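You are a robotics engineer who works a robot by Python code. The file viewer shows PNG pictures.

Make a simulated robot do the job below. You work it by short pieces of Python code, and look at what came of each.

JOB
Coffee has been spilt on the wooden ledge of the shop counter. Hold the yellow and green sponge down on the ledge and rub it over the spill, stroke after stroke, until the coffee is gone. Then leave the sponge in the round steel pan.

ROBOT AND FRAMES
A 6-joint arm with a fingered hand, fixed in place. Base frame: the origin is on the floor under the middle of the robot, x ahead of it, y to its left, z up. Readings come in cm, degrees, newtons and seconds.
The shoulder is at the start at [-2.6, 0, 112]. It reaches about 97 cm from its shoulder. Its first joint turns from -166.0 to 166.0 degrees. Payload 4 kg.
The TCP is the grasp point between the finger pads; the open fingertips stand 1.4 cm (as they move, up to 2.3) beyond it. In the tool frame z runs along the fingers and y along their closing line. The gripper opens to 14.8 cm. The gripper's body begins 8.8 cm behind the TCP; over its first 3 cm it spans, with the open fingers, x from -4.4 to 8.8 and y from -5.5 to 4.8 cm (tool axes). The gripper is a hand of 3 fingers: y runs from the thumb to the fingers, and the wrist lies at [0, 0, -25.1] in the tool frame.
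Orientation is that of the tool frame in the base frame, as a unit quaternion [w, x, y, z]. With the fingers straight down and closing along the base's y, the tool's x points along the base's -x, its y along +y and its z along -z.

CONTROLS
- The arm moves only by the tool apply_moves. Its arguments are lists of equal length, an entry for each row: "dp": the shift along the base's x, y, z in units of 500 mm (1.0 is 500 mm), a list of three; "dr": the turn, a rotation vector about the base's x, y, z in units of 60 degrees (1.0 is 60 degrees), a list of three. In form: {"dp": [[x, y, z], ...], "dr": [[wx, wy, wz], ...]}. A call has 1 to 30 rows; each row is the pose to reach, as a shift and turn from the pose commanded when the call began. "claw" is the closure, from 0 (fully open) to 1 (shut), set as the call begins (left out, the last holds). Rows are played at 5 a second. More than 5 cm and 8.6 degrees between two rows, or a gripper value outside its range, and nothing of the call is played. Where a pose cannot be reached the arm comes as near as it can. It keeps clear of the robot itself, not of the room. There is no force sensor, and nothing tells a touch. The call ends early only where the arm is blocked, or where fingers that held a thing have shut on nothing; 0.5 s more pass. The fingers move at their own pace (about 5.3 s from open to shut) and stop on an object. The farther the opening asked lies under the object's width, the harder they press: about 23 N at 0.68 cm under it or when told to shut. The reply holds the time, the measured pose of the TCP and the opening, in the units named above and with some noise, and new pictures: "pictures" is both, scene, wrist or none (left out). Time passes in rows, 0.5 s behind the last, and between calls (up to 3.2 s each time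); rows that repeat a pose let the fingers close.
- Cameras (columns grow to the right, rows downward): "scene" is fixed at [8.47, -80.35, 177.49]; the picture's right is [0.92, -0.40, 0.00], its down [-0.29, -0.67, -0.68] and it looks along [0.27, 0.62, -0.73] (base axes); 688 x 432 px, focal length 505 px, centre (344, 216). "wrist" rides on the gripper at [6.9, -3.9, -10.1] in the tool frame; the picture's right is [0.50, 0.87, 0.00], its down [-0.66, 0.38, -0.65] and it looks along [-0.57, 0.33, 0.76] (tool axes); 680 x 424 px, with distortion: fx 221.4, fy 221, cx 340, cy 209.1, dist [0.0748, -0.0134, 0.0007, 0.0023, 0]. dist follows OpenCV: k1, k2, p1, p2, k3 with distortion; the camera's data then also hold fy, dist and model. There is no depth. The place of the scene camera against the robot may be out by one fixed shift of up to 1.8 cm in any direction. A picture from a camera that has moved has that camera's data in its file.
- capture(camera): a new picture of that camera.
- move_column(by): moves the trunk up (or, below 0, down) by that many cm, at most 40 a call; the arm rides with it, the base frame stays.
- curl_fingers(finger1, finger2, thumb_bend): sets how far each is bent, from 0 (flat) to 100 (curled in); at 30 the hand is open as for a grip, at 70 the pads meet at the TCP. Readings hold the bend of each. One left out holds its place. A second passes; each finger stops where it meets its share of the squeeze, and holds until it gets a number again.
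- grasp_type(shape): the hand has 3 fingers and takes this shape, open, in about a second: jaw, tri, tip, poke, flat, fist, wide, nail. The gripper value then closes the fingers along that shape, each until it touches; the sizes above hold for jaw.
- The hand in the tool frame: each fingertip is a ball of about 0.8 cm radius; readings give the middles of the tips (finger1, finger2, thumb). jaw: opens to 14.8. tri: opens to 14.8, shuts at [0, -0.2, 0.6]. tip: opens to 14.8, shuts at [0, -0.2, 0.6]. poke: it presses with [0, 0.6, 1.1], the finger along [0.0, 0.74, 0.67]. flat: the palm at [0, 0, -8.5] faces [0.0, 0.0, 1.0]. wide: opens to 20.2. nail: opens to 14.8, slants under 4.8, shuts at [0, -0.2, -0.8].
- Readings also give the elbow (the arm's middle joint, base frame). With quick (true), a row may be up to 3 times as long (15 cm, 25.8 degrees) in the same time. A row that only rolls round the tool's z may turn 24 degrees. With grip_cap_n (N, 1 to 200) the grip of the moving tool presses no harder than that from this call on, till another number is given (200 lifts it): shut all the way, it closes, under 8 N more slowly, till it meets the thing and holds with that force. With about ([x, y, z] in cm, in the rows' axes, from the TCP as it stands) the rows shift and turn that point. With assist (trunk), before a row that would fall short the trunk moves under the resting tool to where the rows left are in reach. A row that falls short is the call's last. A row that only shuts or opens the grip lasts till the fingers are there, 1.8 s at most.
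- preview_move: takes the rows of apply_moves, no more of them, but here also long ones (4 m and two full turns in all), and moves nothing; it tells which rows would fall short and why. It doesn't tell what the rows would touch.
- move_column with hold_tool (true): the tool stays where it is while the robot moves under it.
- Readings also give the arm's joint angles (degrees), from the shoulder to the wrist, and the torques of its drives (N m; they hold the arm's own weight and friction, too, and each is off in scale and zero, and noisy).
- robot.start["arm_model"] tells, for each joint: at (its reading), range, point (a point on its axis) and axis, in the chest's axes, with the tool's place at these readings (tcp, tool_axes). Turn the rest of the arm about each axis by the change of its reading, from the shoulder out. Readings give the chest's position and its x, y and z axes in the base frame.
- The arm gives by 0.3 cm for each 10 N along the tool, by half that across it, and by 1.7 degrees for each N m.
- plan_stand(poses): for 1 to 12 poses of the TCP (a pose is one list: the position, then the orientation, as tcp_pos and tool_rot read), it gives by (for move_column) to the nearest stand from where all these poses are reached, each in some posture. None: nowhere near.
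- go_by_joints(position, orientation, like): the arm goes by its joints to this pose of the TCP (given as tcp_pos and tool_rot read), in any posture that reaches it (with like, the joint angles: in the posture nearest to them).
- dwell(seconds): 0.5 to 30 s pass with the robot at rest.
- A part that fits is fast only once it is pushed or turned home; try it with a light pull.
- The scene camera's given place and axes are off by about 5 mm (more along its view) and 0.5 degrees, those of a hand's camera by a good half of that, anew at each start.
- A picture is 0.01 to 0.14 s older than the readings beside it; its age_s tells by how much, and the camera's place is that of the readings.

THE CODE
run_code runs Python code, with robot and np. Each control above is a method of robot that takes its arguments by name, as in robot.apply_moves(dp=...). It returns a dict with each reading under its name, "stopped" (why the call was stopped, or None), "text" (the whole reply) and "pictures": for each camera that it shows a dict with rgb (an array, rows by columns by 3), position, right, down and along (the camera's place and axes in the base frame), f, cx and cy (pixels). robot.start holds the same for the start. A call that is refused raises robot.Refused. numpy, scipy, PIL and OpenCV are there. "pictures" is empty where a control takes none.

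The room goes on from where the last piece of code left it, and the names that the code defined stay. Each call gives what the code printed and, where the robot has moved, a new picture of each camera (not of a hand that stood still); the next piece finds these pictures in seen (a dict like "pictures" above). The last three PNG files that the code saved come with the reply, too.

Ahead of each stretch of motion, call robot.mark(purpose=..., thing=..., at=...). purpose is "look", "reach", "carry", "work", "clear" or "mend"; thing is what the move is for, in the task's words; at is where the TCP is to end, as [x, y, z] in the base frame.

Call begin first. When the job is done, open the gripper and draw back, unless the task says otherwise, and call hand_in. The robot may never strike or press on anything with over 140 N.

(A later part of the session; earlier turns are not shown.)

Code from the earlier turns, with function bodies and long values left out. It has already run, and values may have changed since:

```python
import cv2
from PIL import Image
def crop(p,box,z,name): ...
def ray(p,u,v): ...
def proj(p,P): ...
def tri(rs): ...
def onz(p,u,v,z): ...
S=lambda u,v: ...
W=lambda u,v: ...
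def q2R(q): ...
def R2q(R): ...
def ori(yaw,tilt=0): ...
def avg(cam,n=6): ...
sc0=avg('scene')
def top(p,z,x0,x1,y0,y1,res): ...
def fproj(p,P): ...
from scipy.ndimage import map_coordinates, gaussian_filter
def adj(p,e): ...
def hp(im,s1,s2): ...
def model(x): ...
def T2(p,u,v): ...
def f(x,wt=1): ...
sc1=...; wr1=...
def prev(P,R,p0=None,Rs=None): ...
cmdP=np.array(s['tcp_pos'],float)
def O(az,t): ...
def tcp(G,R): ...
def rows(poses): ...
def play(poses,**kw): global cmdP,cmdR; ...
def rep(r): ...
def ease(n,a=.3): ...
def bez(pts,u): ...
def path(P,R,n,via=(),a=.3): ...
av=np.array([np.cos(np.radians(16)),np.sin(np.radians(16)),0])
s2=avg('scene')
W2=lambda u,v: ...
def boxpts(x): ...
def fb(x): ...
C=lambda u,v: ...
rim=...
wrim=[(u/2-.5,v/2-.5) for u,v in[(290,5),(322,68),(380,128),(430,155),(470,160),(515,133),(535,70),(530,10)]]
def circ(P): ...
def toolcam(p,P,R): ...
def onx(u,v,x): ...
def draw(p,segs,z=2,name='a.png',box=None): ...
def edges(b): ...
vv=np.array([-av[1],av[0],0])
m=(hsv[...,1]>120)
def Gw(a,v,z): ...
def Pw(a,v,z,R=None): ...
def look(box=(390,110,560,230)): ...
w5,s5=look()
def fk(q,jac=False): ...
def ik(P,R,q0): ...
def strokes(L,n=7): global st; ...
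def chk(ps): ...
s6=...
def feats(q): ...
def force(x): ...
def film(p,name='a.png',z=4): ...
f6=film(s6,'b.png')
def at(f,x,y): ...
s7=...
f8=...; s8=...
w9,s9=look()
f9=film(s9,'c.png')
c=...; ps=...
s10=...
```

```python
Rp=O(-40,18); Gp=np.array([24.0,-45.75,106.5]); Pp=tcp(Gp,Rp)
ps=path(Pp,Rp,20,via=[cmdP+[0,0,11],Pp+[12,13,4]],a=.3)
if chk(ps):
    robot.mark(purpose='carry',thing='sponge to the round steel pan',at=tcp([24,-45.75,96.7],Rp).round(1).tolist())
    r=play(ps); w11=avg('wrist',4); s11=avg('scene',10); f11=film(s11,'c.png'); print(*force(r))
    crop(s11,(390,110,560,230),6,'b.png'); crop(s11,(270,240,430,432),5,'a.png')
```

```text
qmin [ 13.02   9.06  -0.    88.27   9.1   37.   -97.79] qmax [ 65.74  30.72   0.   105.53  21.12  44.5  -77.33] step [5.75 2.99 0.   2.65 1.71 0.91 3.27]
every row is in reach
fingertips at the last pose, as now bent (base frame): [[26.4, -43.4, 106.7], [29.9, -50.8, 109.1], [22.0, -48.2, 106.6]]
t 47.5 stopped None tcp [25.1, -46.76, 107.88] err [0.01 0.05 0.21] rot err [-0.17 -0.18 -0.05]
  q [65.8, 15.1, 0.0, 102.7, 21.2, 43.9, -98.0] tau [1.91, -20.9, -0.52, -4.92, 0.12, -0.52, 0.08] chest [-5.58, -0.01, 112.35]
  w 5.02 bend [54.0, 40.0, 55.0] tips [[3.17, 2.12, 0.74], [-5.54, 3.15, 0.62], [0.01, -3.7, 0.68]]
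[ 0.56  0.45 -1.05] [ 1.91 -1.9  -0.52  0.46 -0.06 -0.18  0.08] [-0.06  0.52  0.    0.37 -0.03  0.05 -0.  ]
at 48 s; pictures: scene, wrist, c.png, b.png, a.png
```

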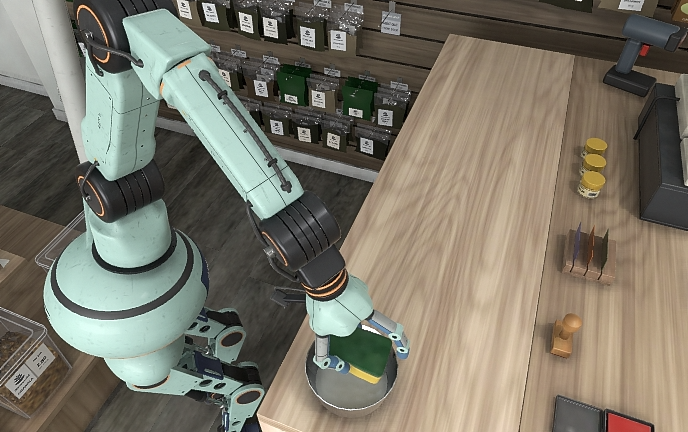

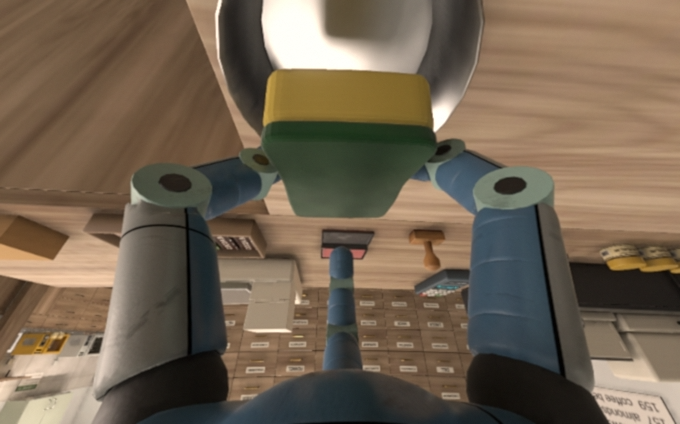

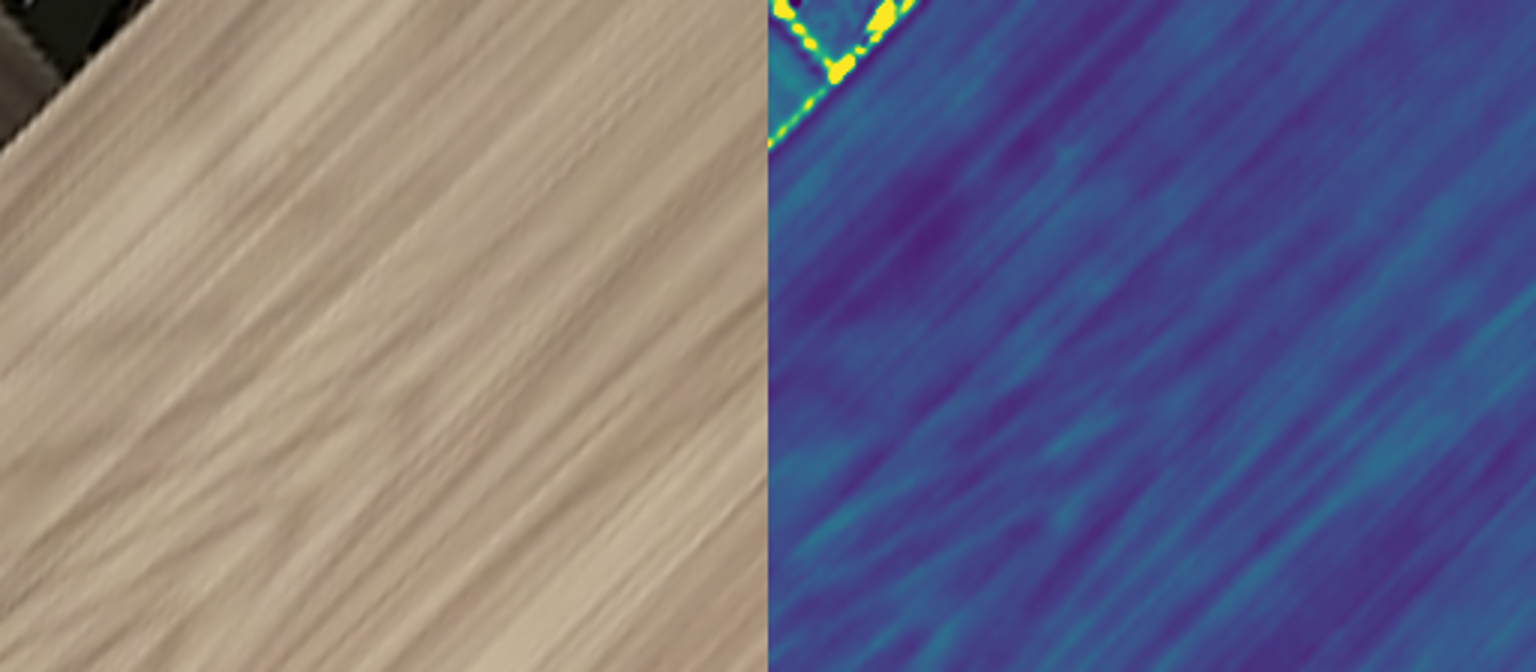

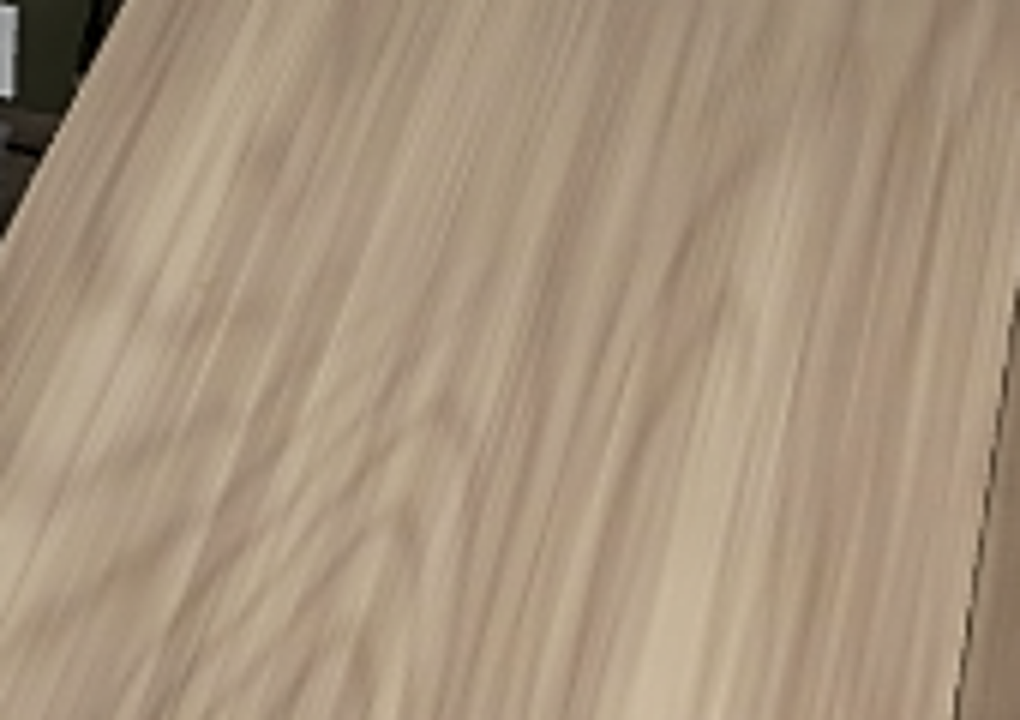

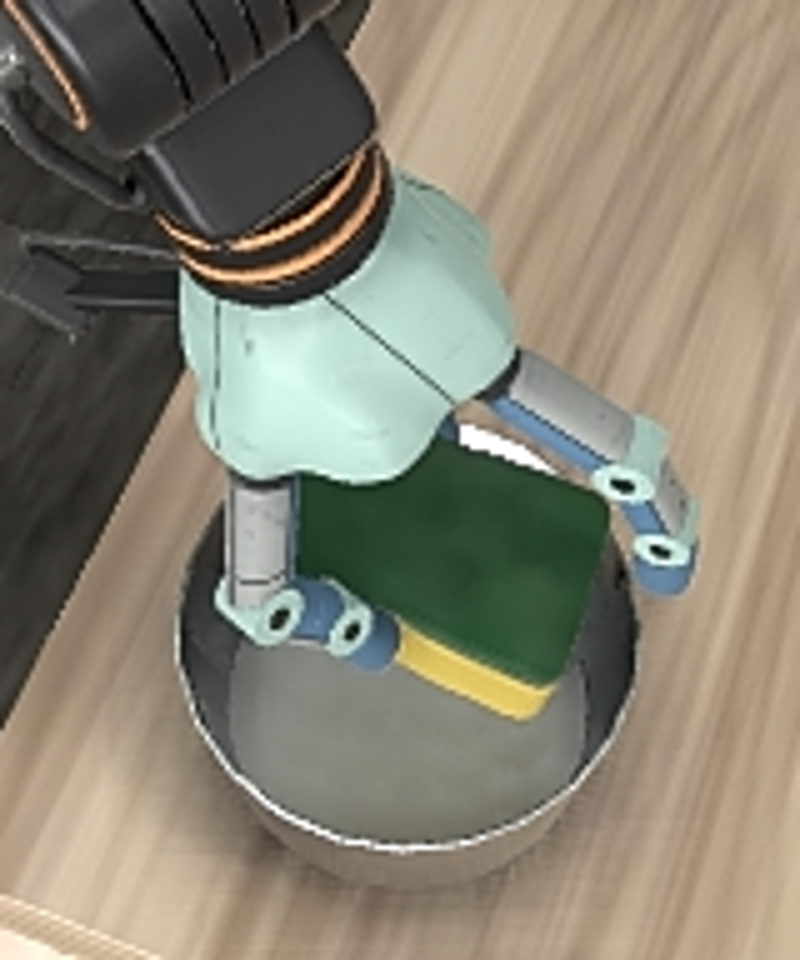

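```python
s11=avg('scene',30)
def LT(p): return np.log(top(dict(sc1,rgb=p['rgb'].astype(np.float32)),95,52,84,-22,6,.125)+1)
L11,L6,L8,L9,L0=map(LT,(s11,s6,s8,s9,sc0))
def box(x0,x1,y0,y1): return np.s_[int((6-y1)*8):int((6-y0)*8),int((x0-52)*8):int((x1-52)*8)]
fd=(L6-L11)[box(70,72.5,-11,-8)].mean((0,1))-(L6-L11)[box(75,78,-14,-8)].mean((0,1)); print('film dir',fd*100)
sm=lambda L:gaussian_filter(L,(2,2,0))
wood=np.concatenate([sm(L11)[box(76,84,-22,6)].reshape(-1,3),sm(L11)[box(52,76,-22,-16)].reshape(-1,3),sm(L11)[box(62,76,1.5,6)].reshape(-1,3)])
Cw=np.cov(wood.T); wv=np.linalg.solve(Cw,fd); wv/=wv@fd; print(wv,'wood sd in film units',np.sqrt(wv@Cw@wv))
ims=[]
for L in(L0,L8,L9,L11):
    d=(sm(L)-wood.mean(0))@wv; d-=np.median(d[box(76,84,-22,-17)])-np.median(((sm(L11)-wood.mean(0))@wv)[box(76,84,-22,-17)])
    ims.append(cv2.applyColorMap((np.clip((d+.3)/1.0,0,1)*255).astype(np.uint8),cv2.COLORMAP_VIRIDIS)[...,::-1])
im=np.concatenate([np.concatenate(ims[:2],1),np.concatenate(ims[2:],1)]); Image.fromarray(im).resize((1280,1120),Image.BICUBIC).save('a.png')
c_=s11['rgb'][130:210,400:500].astype(float); c_=np.clip((c_-c_.mean((0,1)))*4+128,0,255).astype(np.uint8); Image.fromarray(c_).resize((1000,800),Image.BICUBIC).save('b.png')
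crop(sc0,(400,130,500,210),10,'c.png')
```

```text
code23:3: RuntimeWarning: invalid value encountered in log
  def LT(p): return np.log(top(dict(sc1,rgb=p['rgb'].astype(np.float32)),95,52,84,-22,6,.125)+1)
film dir [-10.16 -14.08 -20.45]
[  8.5    7.96 -14.59] wood sd in film units 0.1260947504917196
code23:13: RuntimeWarning: invalid value encountered in cast
  ims.append(cv2.applyColorMap((np.clip((d+.3)/1.0,0,1)*255).astype(np.uint8),cv2.COLORMAP_VIRIDIS)[...,::-1])
at 48 s; pictures: a.png, b.png, c.png
```

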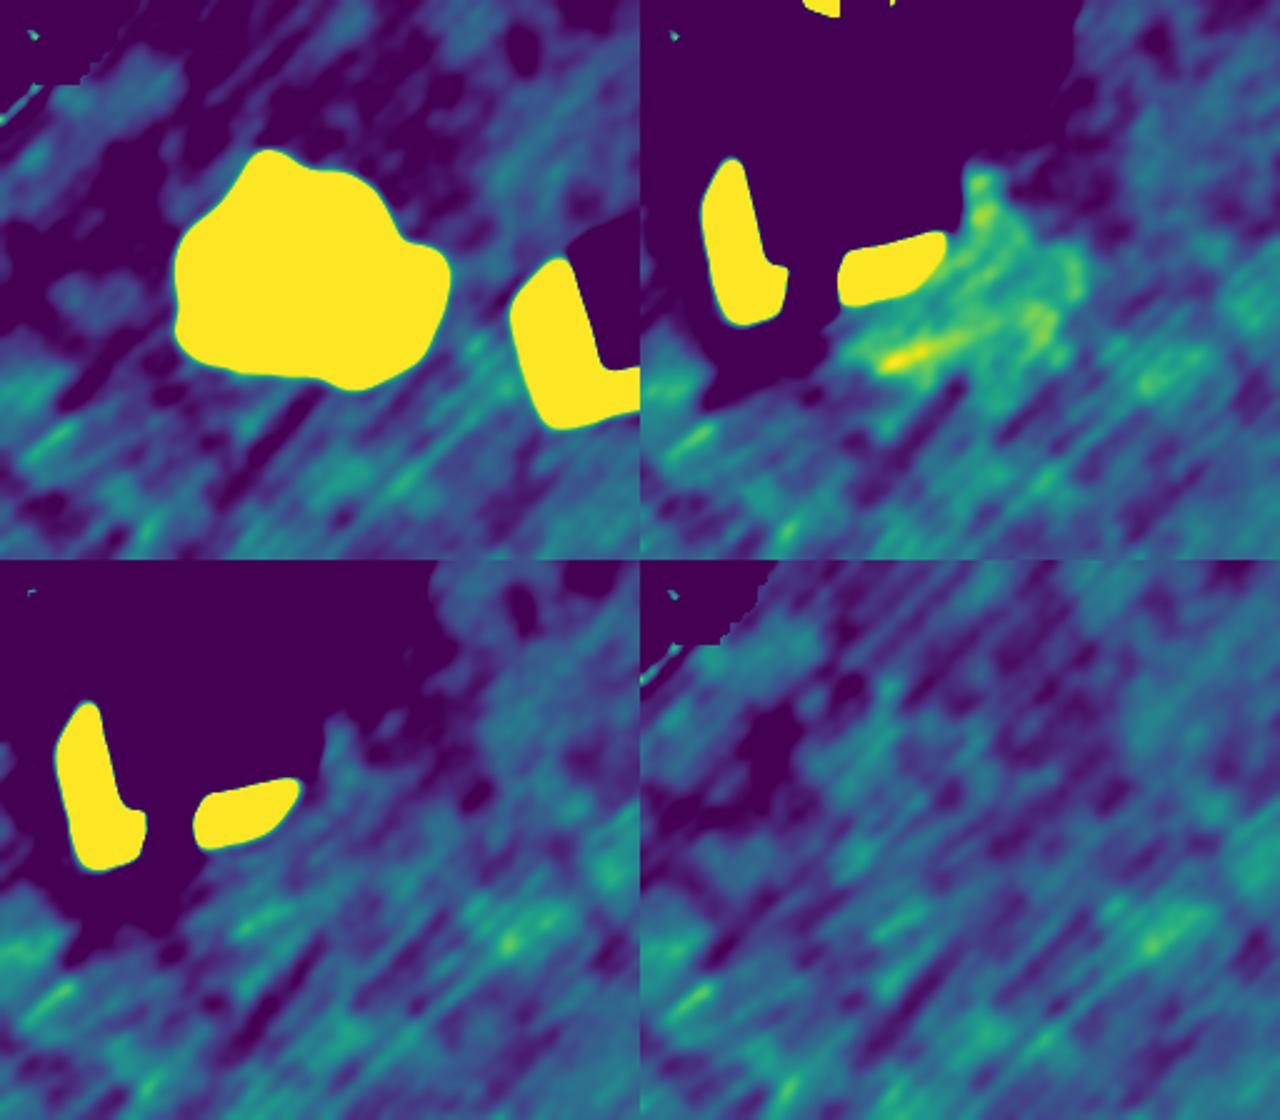

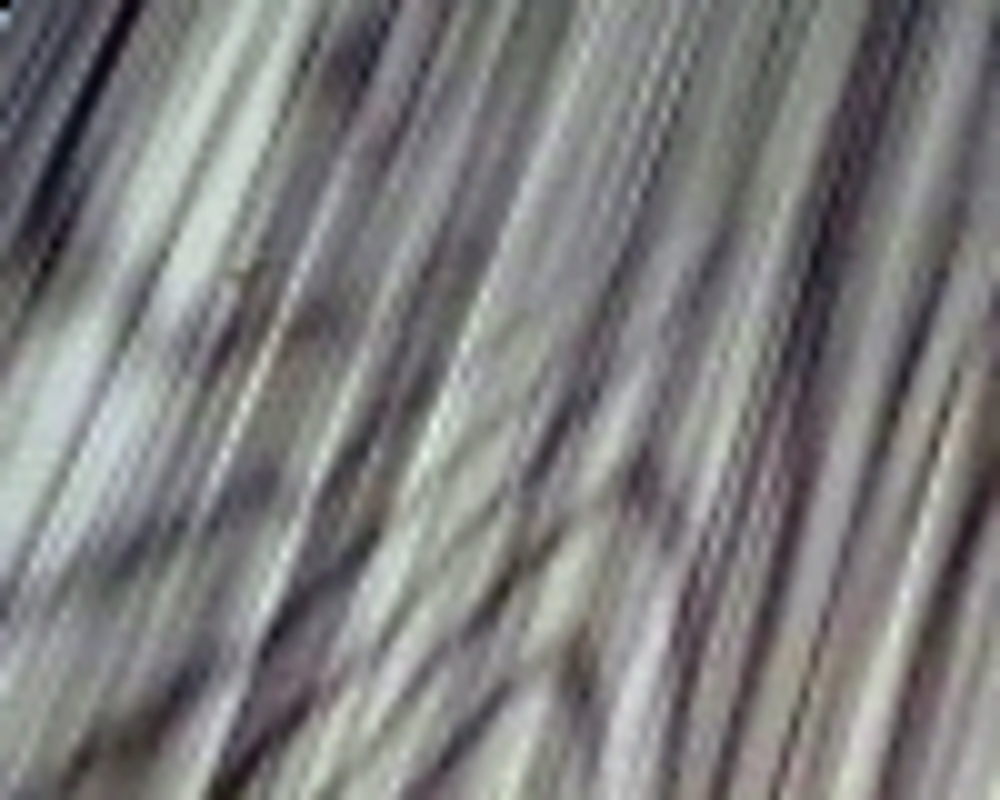

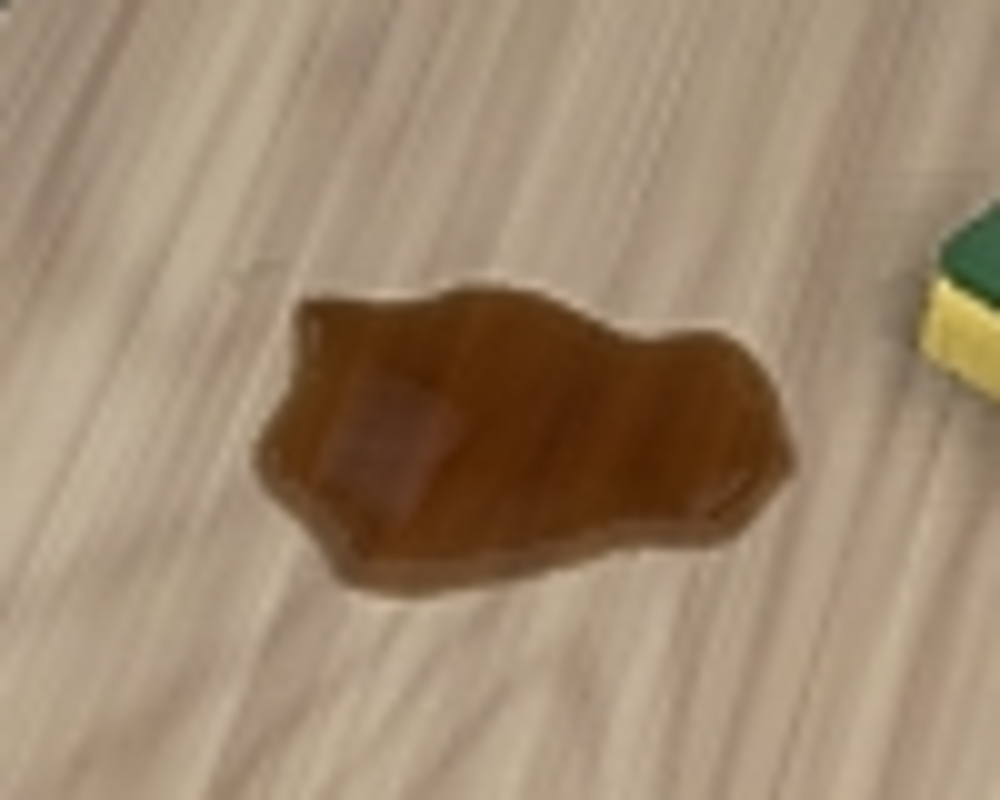

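```python
def lg(p): return np.log(p['rgb'].astype(float)+1)
D=(lg(s11)-lg(sc0))[130:210,400:500]; D-=np.median(D,(0,1))
Image.fromarray(np.clip(D*1200+128,0,255).astype(np.uint8)).resize((1000,800),Image.BICUBIC).save('a.png')
D=(lg(s11)-lg(s9))[130:210,400:500]; D-=np.median(D[:,75:],(0,1))
Image.fromarray(np.clip(D*1200+128,0,255).astype(np.uint8)).resize((1000,800),Image.BICUBIC).save('b.png')
ims=[]
for p in (sc0,s2,s11):
    c_=p['rgb'][145:185,412:452].astype(float); c_=c_/p['rgb'][120:140,440:480].mean((0,1))*160; ims.append(np.clip((c_-165)*3+140,0,255).astype(np.uint8))
Image.fromarray(np.concatenate(ims,1)).resize((1680,560),Image.BICUBIC).save('c.png')
P_=onz(sc1,424,157.5,95); print(P_,P_@av,P_@vv)
```

```text
[64.24 -0.43 95.  ] 61.637251298347415 -18.11966713993186
at 48 s; pictures: a.png, b.png, c.png
```

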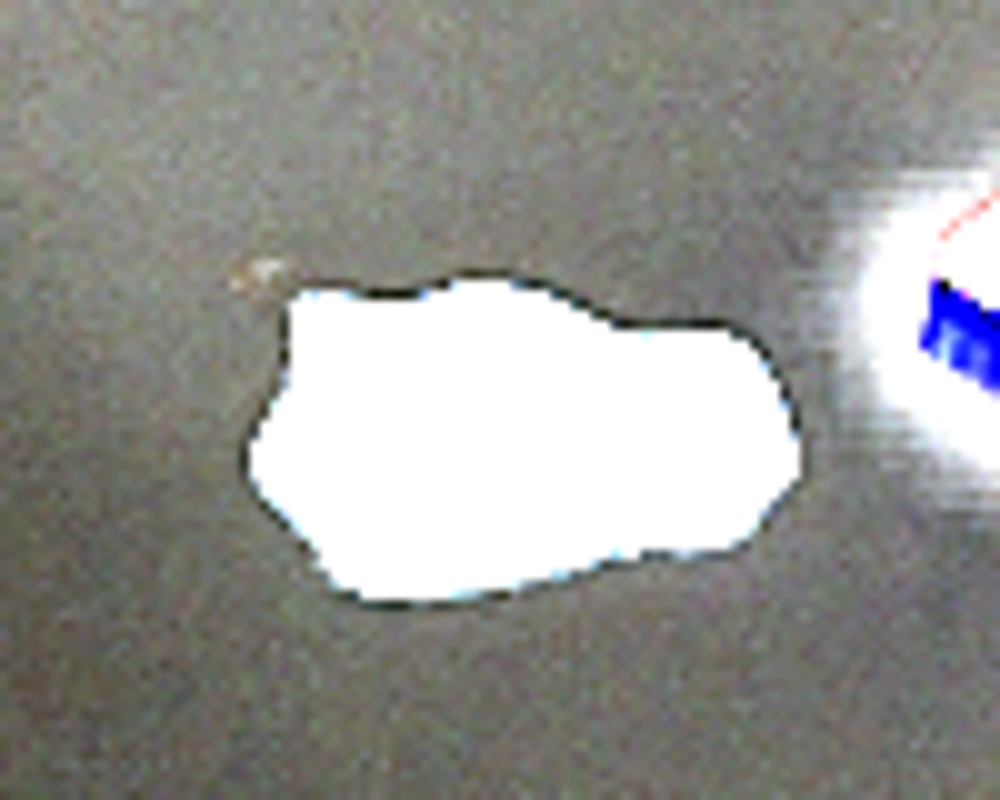

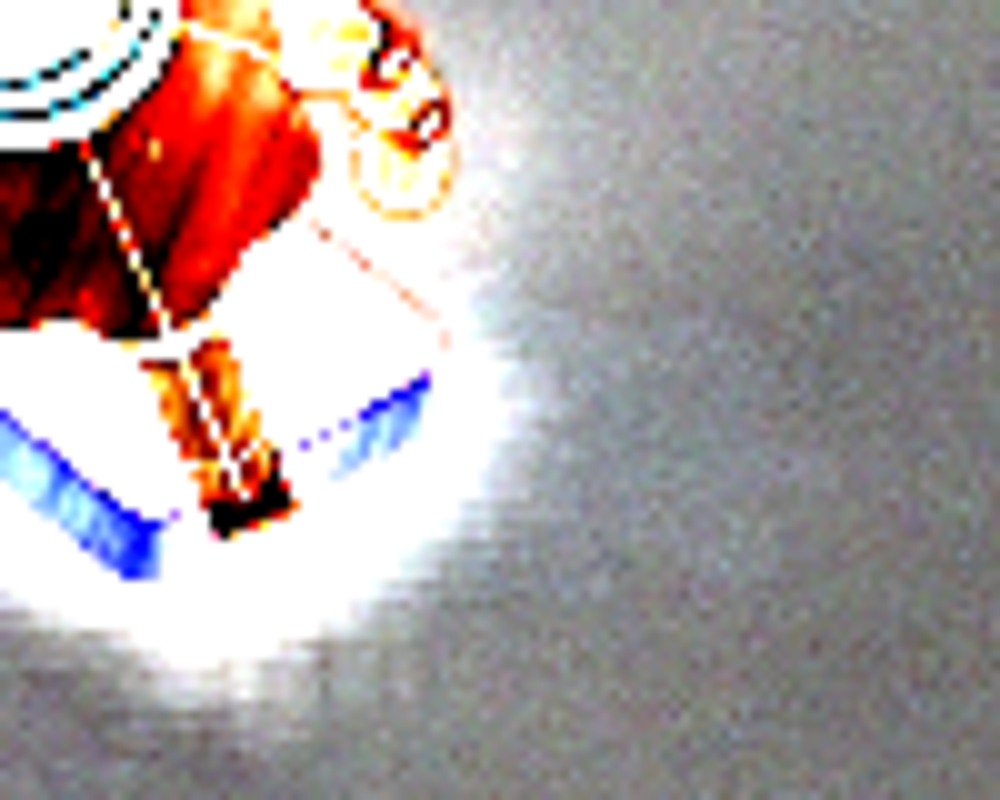

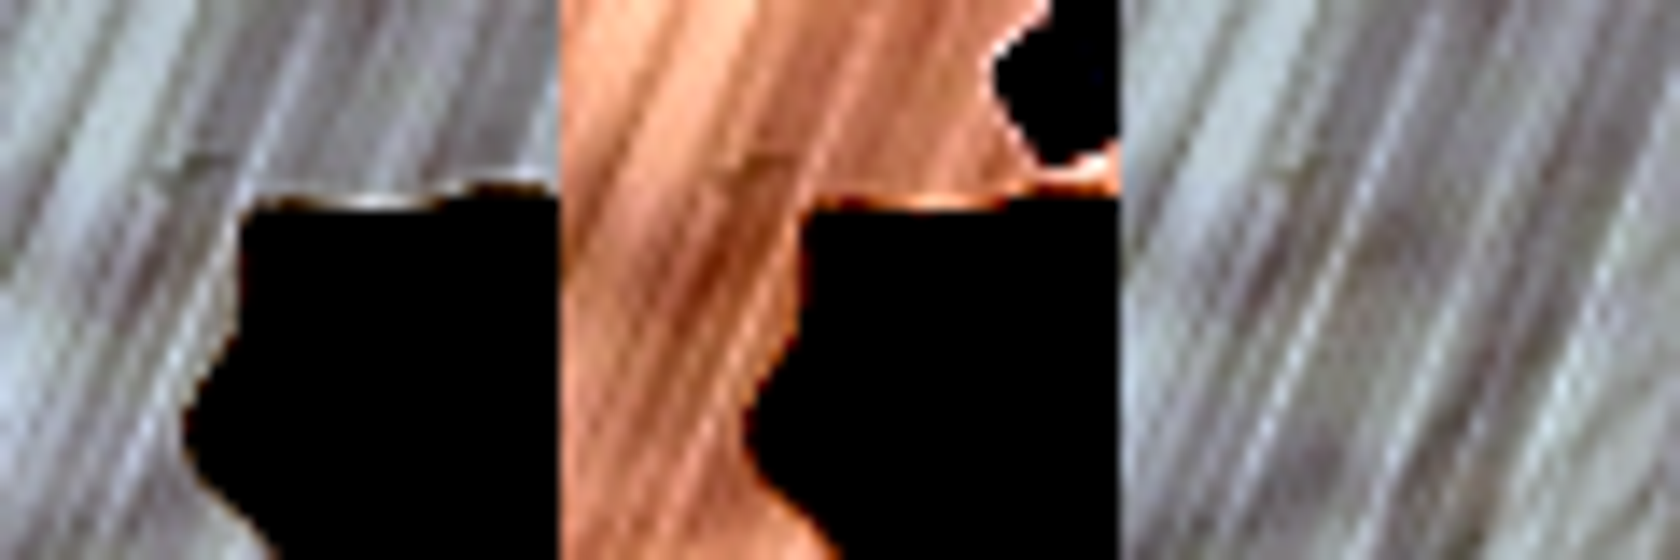

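```python
from scipy.ndimage import binary_dilation, median_filter
pud=binary_dilation(m,iterations=2)
ch=lambda p:lg(p)[...,0]-lg(p)[...,2]
ims=[]
ref=np.zeros_like(m); ref[192:200,462:485]=1
for p in(s6,s8,s9,s11):
    D=(lg(p)-lg(sc0)); D-=np.median(D[ref],0); ims.append(np.clip(D[145:205,412:492]*1000+128,0,255).astype(np.uint8))
im=np.concatenate([np.concatenate(ims[:2],1),np.concatenate(ims[2:],1)]); Image.fromarray(im).resize((1280,960),Image.BICUBIC).save('a.png')
D6=(lg(s6)-lg(sc0))[...,2]; D6-=np.median(D6[ref]); k=(D6<-.12)&~pud; k[:170]=0;k[195:]=0;k[:,:455]=0;k[:,490:]=0
ring=binary_dilation(k,iterations=5)&~binary_dilation(k,iterations=2)&~pud&(D6>-.04)
print(k.sum(),ring.sum())
for p in(s5,s6,s7,s8,s9,s10,s11):
    D=(lg(p)-lg(sc0)); print((D[k].mean(0)-D[ring].mean(0))*100)
for p in (sc0,s11): print(p['rgb'][154:162,420:431,2])
```

```text
48 131
[-31.68 -23.05 -24.06]
[-10.24 -13.08 -18.72]
[-24.27 -18.28 -17.29]
[-3.14 -4.48 -6.47]
[-0.58 -0.97 -1.23]
[-3.71 -3.79 -4.16]
[0.21 0.29 0.29]
[[150 146 135 128 139 132 119 123 126 125 135]
 [149 143 133 130 138 131 122 127 125 128 142]
 [148 140 131 136 138 114 110 116 118 132 147]
 [144 133 129 125 122 112 116 124 124 140 137]
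 [139 132 138 126 117 119 125 124 130 150 136]
 [138 127 140 135 119 120 124 120 136 142 110]
 [133 133 139 126 118 123 121 123 137 108  47]
 [125 138 136 116 117 122 116 125 145  77  34]]
[[150 147 137 129 140 133 119 125 126 125 135]
 [150 145 134 133 138 130 123 126 126 129 142]
 [149 140 132 135 137 118 117 124 122 133 148]
 [146 135 130 125 121 114 123 124 125 138 139]
 [141 133 138 132 118 118 127 121 129 148 132]
 [139 128 142 135 118 122 125 120 133 141 127]
 [132 134 139 128 120 122 120 121 139 130 124]
 [125 138 137 118 118 123 115 124 140 125 119]]
at 48 s; pictures: a.png
```

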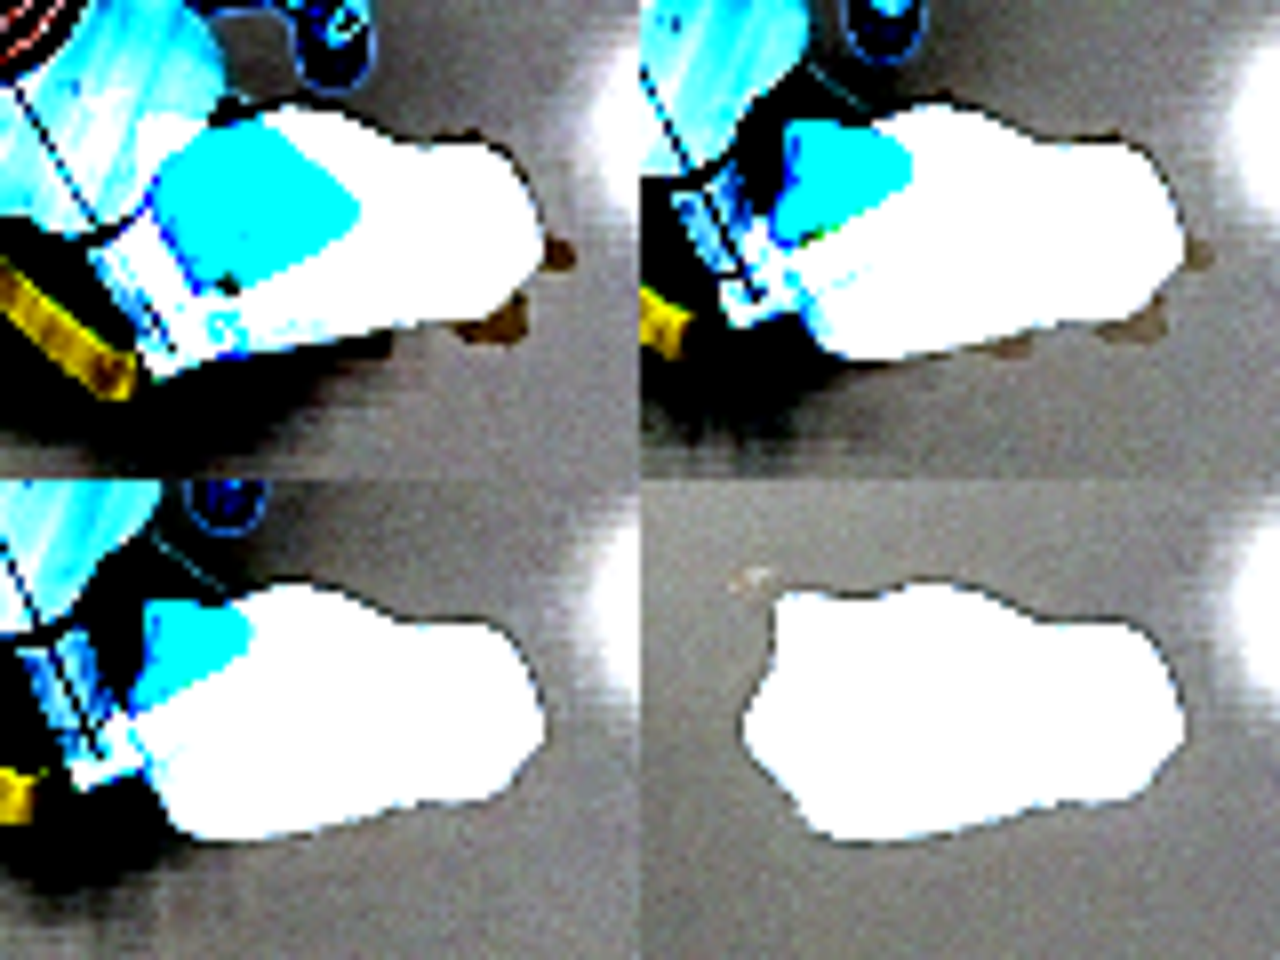

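```python
crop(w11,(190,0,510,240),4,'a.png')
rim2=[(215.5,20),(219,60),(234,100),(258,132),(484,20),(477,70),(462,103),(440,126)]
for z in (100,100.5,101,101.5,102): print(z,circ(np.array([onz(sc1,*p,z) for p in rim])),circ(np.array([onz(w11,*p,z) for p in rim2])),circ(np.array([onz(wr1,*p,z) for p in wrim])))
Rm=q2R(r['tool_rot']); tp=Rm.apply(r['fingertips'])+r['tcp_pos']; print(tp,(fproj(sc1,tp)+.5-[270,240])*5)
ap=np.array([np.cos(np.radians(-40)),np.sin(np.radians(-40)),0]); vp=np.array([-ap[1],ap[0],0]); Gm=(tp[0]+tp[2])/2
def bywidth(p,a_,b_,Wd):
    (o,d1),(_,d2)=ray(p,*a_),ray(p,*b_); k=Wd/np.linalg.norm(d1-d2); P=o+k*(d1+d2)/2-Gm; return np.array([P@ap,P@vp,P[2]])
print('front top',bywidth(w11,(294,217),(386,217),6.2),'rear top',bywidth(w11,(260,140),(438,143),6.2),'rear bottom',bywidth(w11,(267,70),(430,73),6.2))
th=np.linspace(0,2*np.pi,40); cpts=np.stack([24.05+7.45*np.cos(th),-45.7+7.45*np.sin(th),101+0*th],1)
draw(w11,list(zip(cpts,cpts[1:]))[26:]+list(zip(cpts,cpts[1:]))[:6],4,box=(190,0,510,240))
```

```text
100 [ 24.27 -45.21   7.55] [ 24.29 -45.52   8.02] [ 23.99 -46.37   7.75]
100.5 [ 24.17 -45.44   7.5 ] [ 24.05 -45.33   7.75] [ 23.88 -46.19   7.65]
101 [ 24.06 -45.66   7.45] [ 23.8  -45.15   7.48] [ 23.76 -46.     7.56]
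101.5 [ 23.96 -45.89   7.4 ] [ 23.55 -44.96   7.21] [ 23.65 -45.82   7.46]
102 [ 23.85 -46.12   7.35] [ 23.31 -44.77   6.94] [ 23.53 -45.63   7.37]
[[ 26.25 -43.26 106.65]
 [ 29.85 -50.81 109.29]
 [ 21.85 -48.21 106.65]] [[440.33 445.16]
 [662.37 563.65]
 [375.54 633.06]]
front top [ 4.01 -0.17  0.98] rear top [-3.59  0.11  2.15] rear bottom [-4.34  0.12 -0.76]
at 48 s; pictures: a.png
```

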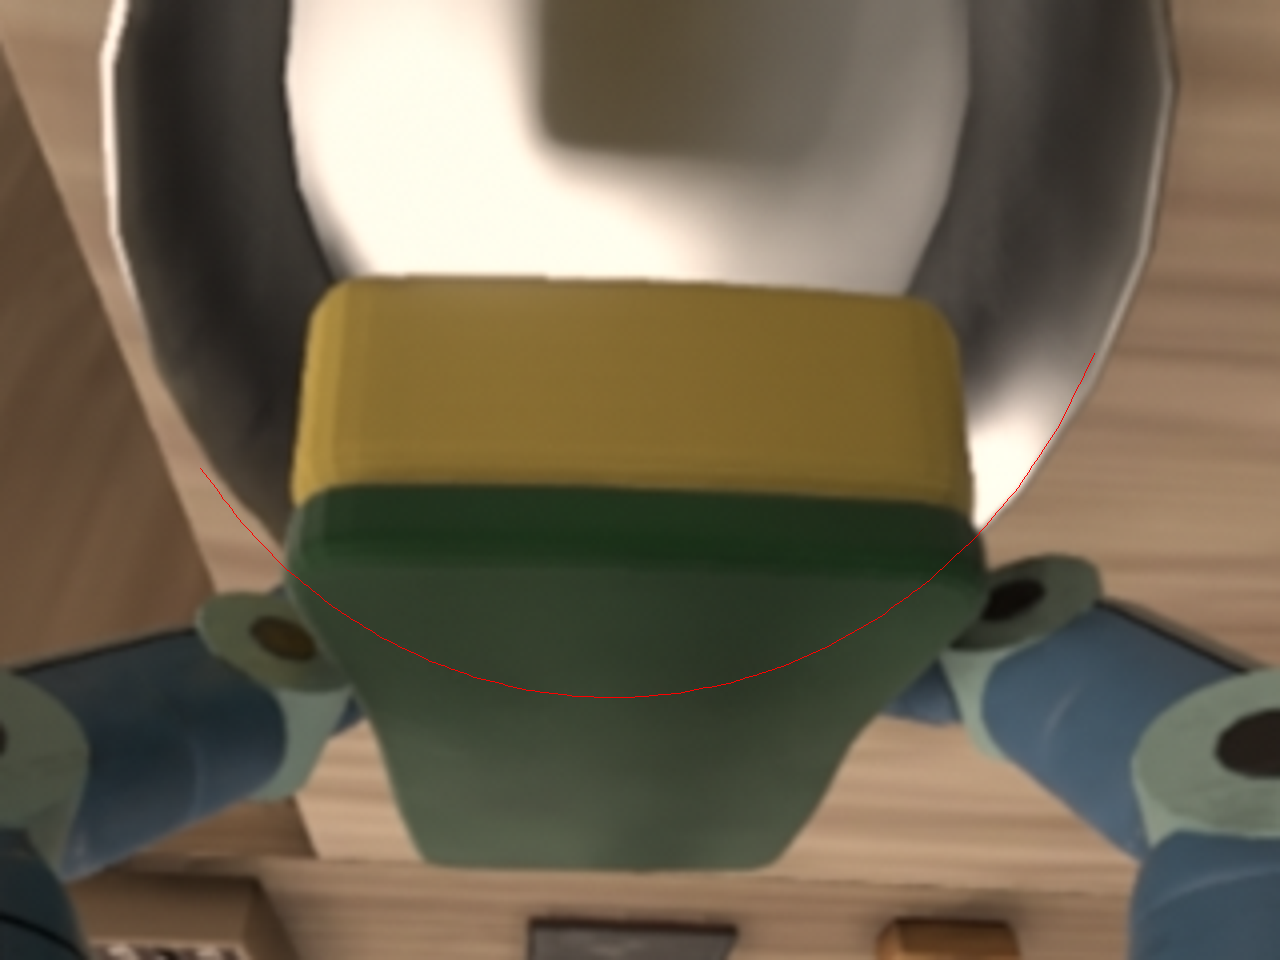

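```python
Rd=O(-40,13); Gd=np.array([24.0,-45.42,96.95])+.25*ap; Pd=tcp(Gd,Rd)
robot.mark(purpose='carry',thing='sponge into the round steel pan',at=Pd.round(1).tolist())
r=robot.curl_fingers(finger2=20); rep(r)
f2=Rd.apply(r['fingertips'][1])+Pd; print('finger2 at end',f2,np.linalg.norm(f2[:2]-[24,-45.4]))
ps=path(Pd,Rd,10,via=[Pd+[0,0,6]],a=.45)
if np.linalg.norm(f2[:2]-[24,-45.4])>9.5 and r['bend'][0]>52 and r['bend'][2]>52 and chk(ps):
    r=play(ps); print(*force(r))
w12=avg('wrist',3); s12=avg('scene',4); crop(s12,(270,270,430,432),6,'a.png')
```

```text
t 48.8 stopped None tcp [25.1, -46.74, 107.88] err [0.01 0.07 0.21] rot err [-0.37 -0.05  0.  ]
  q [65.7, 15.0, 0.0, 102.8, 21.2, 43.8, -97.9] tau [2.51, -20.83, -0.34, -4.9, 0.17, -0.43, 0.04] chest [-5.59, -0.0, 112.35]
  w 5.02 bend [54.0, 28.0, 55.0] tips [[3.17, 2.12, 0.74], [-7.27, 4.21, 0.31], [0.01, -3.7, 0.68]]
finger2 at end [ 31.69 -52.    99.57] 10.133049767644984
qmin [ 62.98  15.43  -0.   102.49  20.04  36.87 -97.75] qmax [ 65.68  24.73   0.   104.26  21.07  44.13 -96.94] step [0.49 1.74 0.   0.36 0.24 1.39 0.21]
every row is in reach
fingertips at the last pose, as now bent (base frame): [[26.4, -43.1, 96.9], [31.7, -52.0, 99.6], [22.1, -48.1, 96.9]]
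t 51.1 stopped stopped in row 10: the arm was blocked; the commanded pose is now the measured one tcp [25.1, -47.47, 102.02] err [-0.26 -0.77  4.04] rot err [-3.15  2.32 -0.19]
  q [62.5, 21.0, 0.0, 102.6, 13.0, 39.6, -90.7] tau [2.97, -22.24, -0.5, -3.9, -0.38, -0.29, 0.21] chest [-5.59, -0.01, 112.3]
  w 4.09 bend [55.0, 20.0, 61.0] tips [[3.2, 1.55, 0.54], [-8.09, 4.72, 0.01], [-0.1, -3.03, 0.93]]
[2.32 0.7  0.68] [ 2.97 -0.32 -0.5   1.14 -0.43  0.03  0.21] [-0.06  0.53  0.    0.34 -0.    0.04  0.  ]
at 52 s; pictures: scene, wrist, a.png
```

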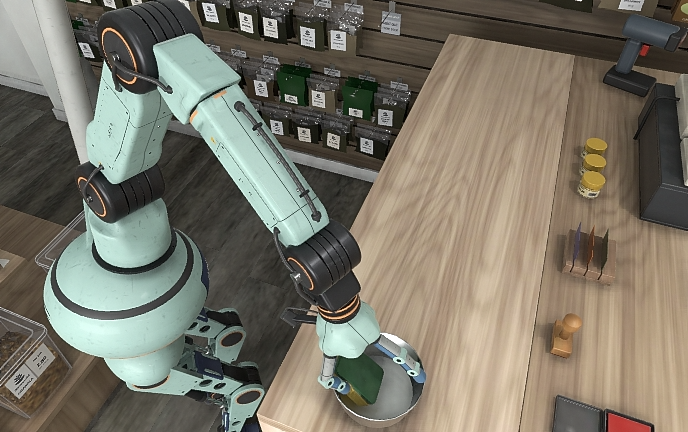

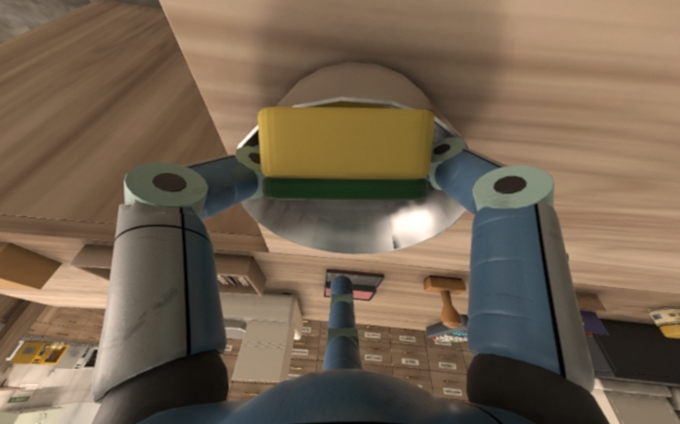

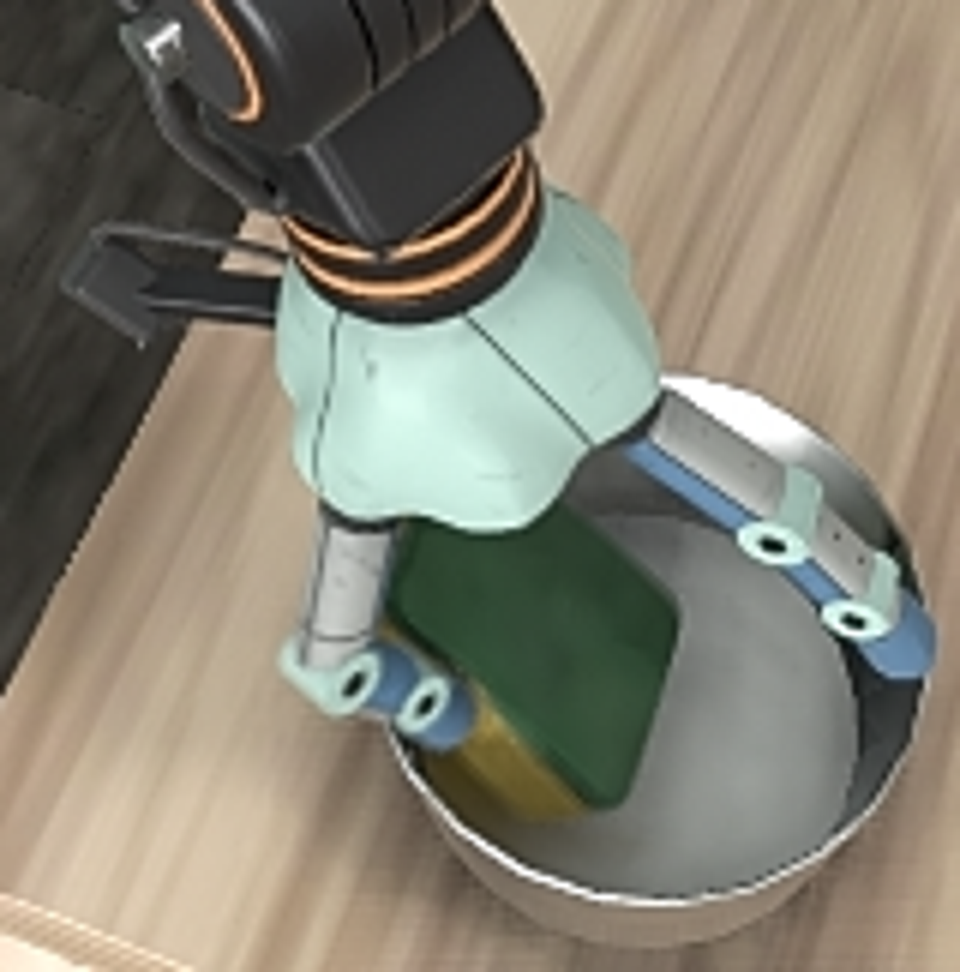

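```python
print(r['text'])
cmdP=np.array(r['tcp_pos']); cmdR=q2R(r['tool_rot'])
C2=lambda u,v:(270+u/6-.5,270+v/6-.5)
rim3=[C2(*p) for p in[(680,375),(770,400),(850,460),(905,540),(928,690),(895,780),(820,860),(740,893),(650,903),(550,885),(460,830),(400,750)]]
rimw=[(238,200),(260,226),(300,245),(350,253),(400,249),(440,231),(467,211),(352,98),(310,102),(400,105),(240,143)]
for z in (100,100.5,101,101.5,102):
    P_=np.array([onz(sc1,*p,z) for p in rim3]); c1=circ(P_); Q_=np.array([onz(w12,*p,z) for p in rimw]); c2=circ(Q_)
    print(z,c1,np.std(np.linalg.norm(P_[:,:2]-c1[:2],axis=1)).round(2),c2,np.std(np.linalg.norm(Q_[:,:2]-c2[:2],axis=1)).round(2))
tp=cmdR.apply(r['fingertips'])+cmdP; print(tp)
crop(w12,(190,40,510,290),4,'a.png'); crop(s12,(300,320,440,432),8,'b.png'); crop(sc0,(280,310,420,422),8,'c.png')
```

```text
time: 51.1
tcp_pos: [25.1, -47.47, 102.02]
tool_rot: [0.112, 0.568, 0.815, -0.044]
width: 4.09
shape: fingers
bend: [55.0, 20.0, 61.0]
fingertips: [[3.2, 1.55, 0.54], [-8.09, 4.72, 0.01], [-0.1, -3.03, 0.93]]
joint angles: [62.5, 21.0, 0.0, 102.6, 13.0, 39.6, -90.7]
joint torques: [2.97, -22.24, -0.5, -3.9, -0.38, -0.29, 0.21]
elbow: [9.57, -15.02, 144.08]
joints allow a turn about the tool's z of: [260.0, -80.0]
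trunk travel left (down, up): [-27.0, 4.6]
chest position: [-5.59, -0.01, 112.3]
chest axes: [[0.9904, 0.0001, -0.138], [0.0, 1.0, 0.0001], [0.138, -0.0001, 0.9904]]
stopped in row 10: the arm was blocked; the commanded pose is now the measured one
100 [ 27.51 -48.43   7.54] 0.04 [ 28.24 -49.57   8.47] 0.11
100.5 [ 27.38 -48.64   7.49] 0.04 [ 27.72 -49.12   8.05] 0.1
101 [ 27.26 -48.84   7.44] 0.04 [ 27.2  -48.67   7.62] 0.1
101.5 [ 27.13 -49.05   7.39] 0.04 [ 26.67 -48.23   7.2 ] 0.09
102 [ 27.   -49.25   7.34] 0.04 [ 26.15 -47.78   6.78] 0.09
[[ 25.56 -44.1  100.84]
 [ 32.19 -53.21 104.15]
 [ 22.42 -48.81 100.97]]
at 52 s; pictures: a.png, b.png, c.png
```

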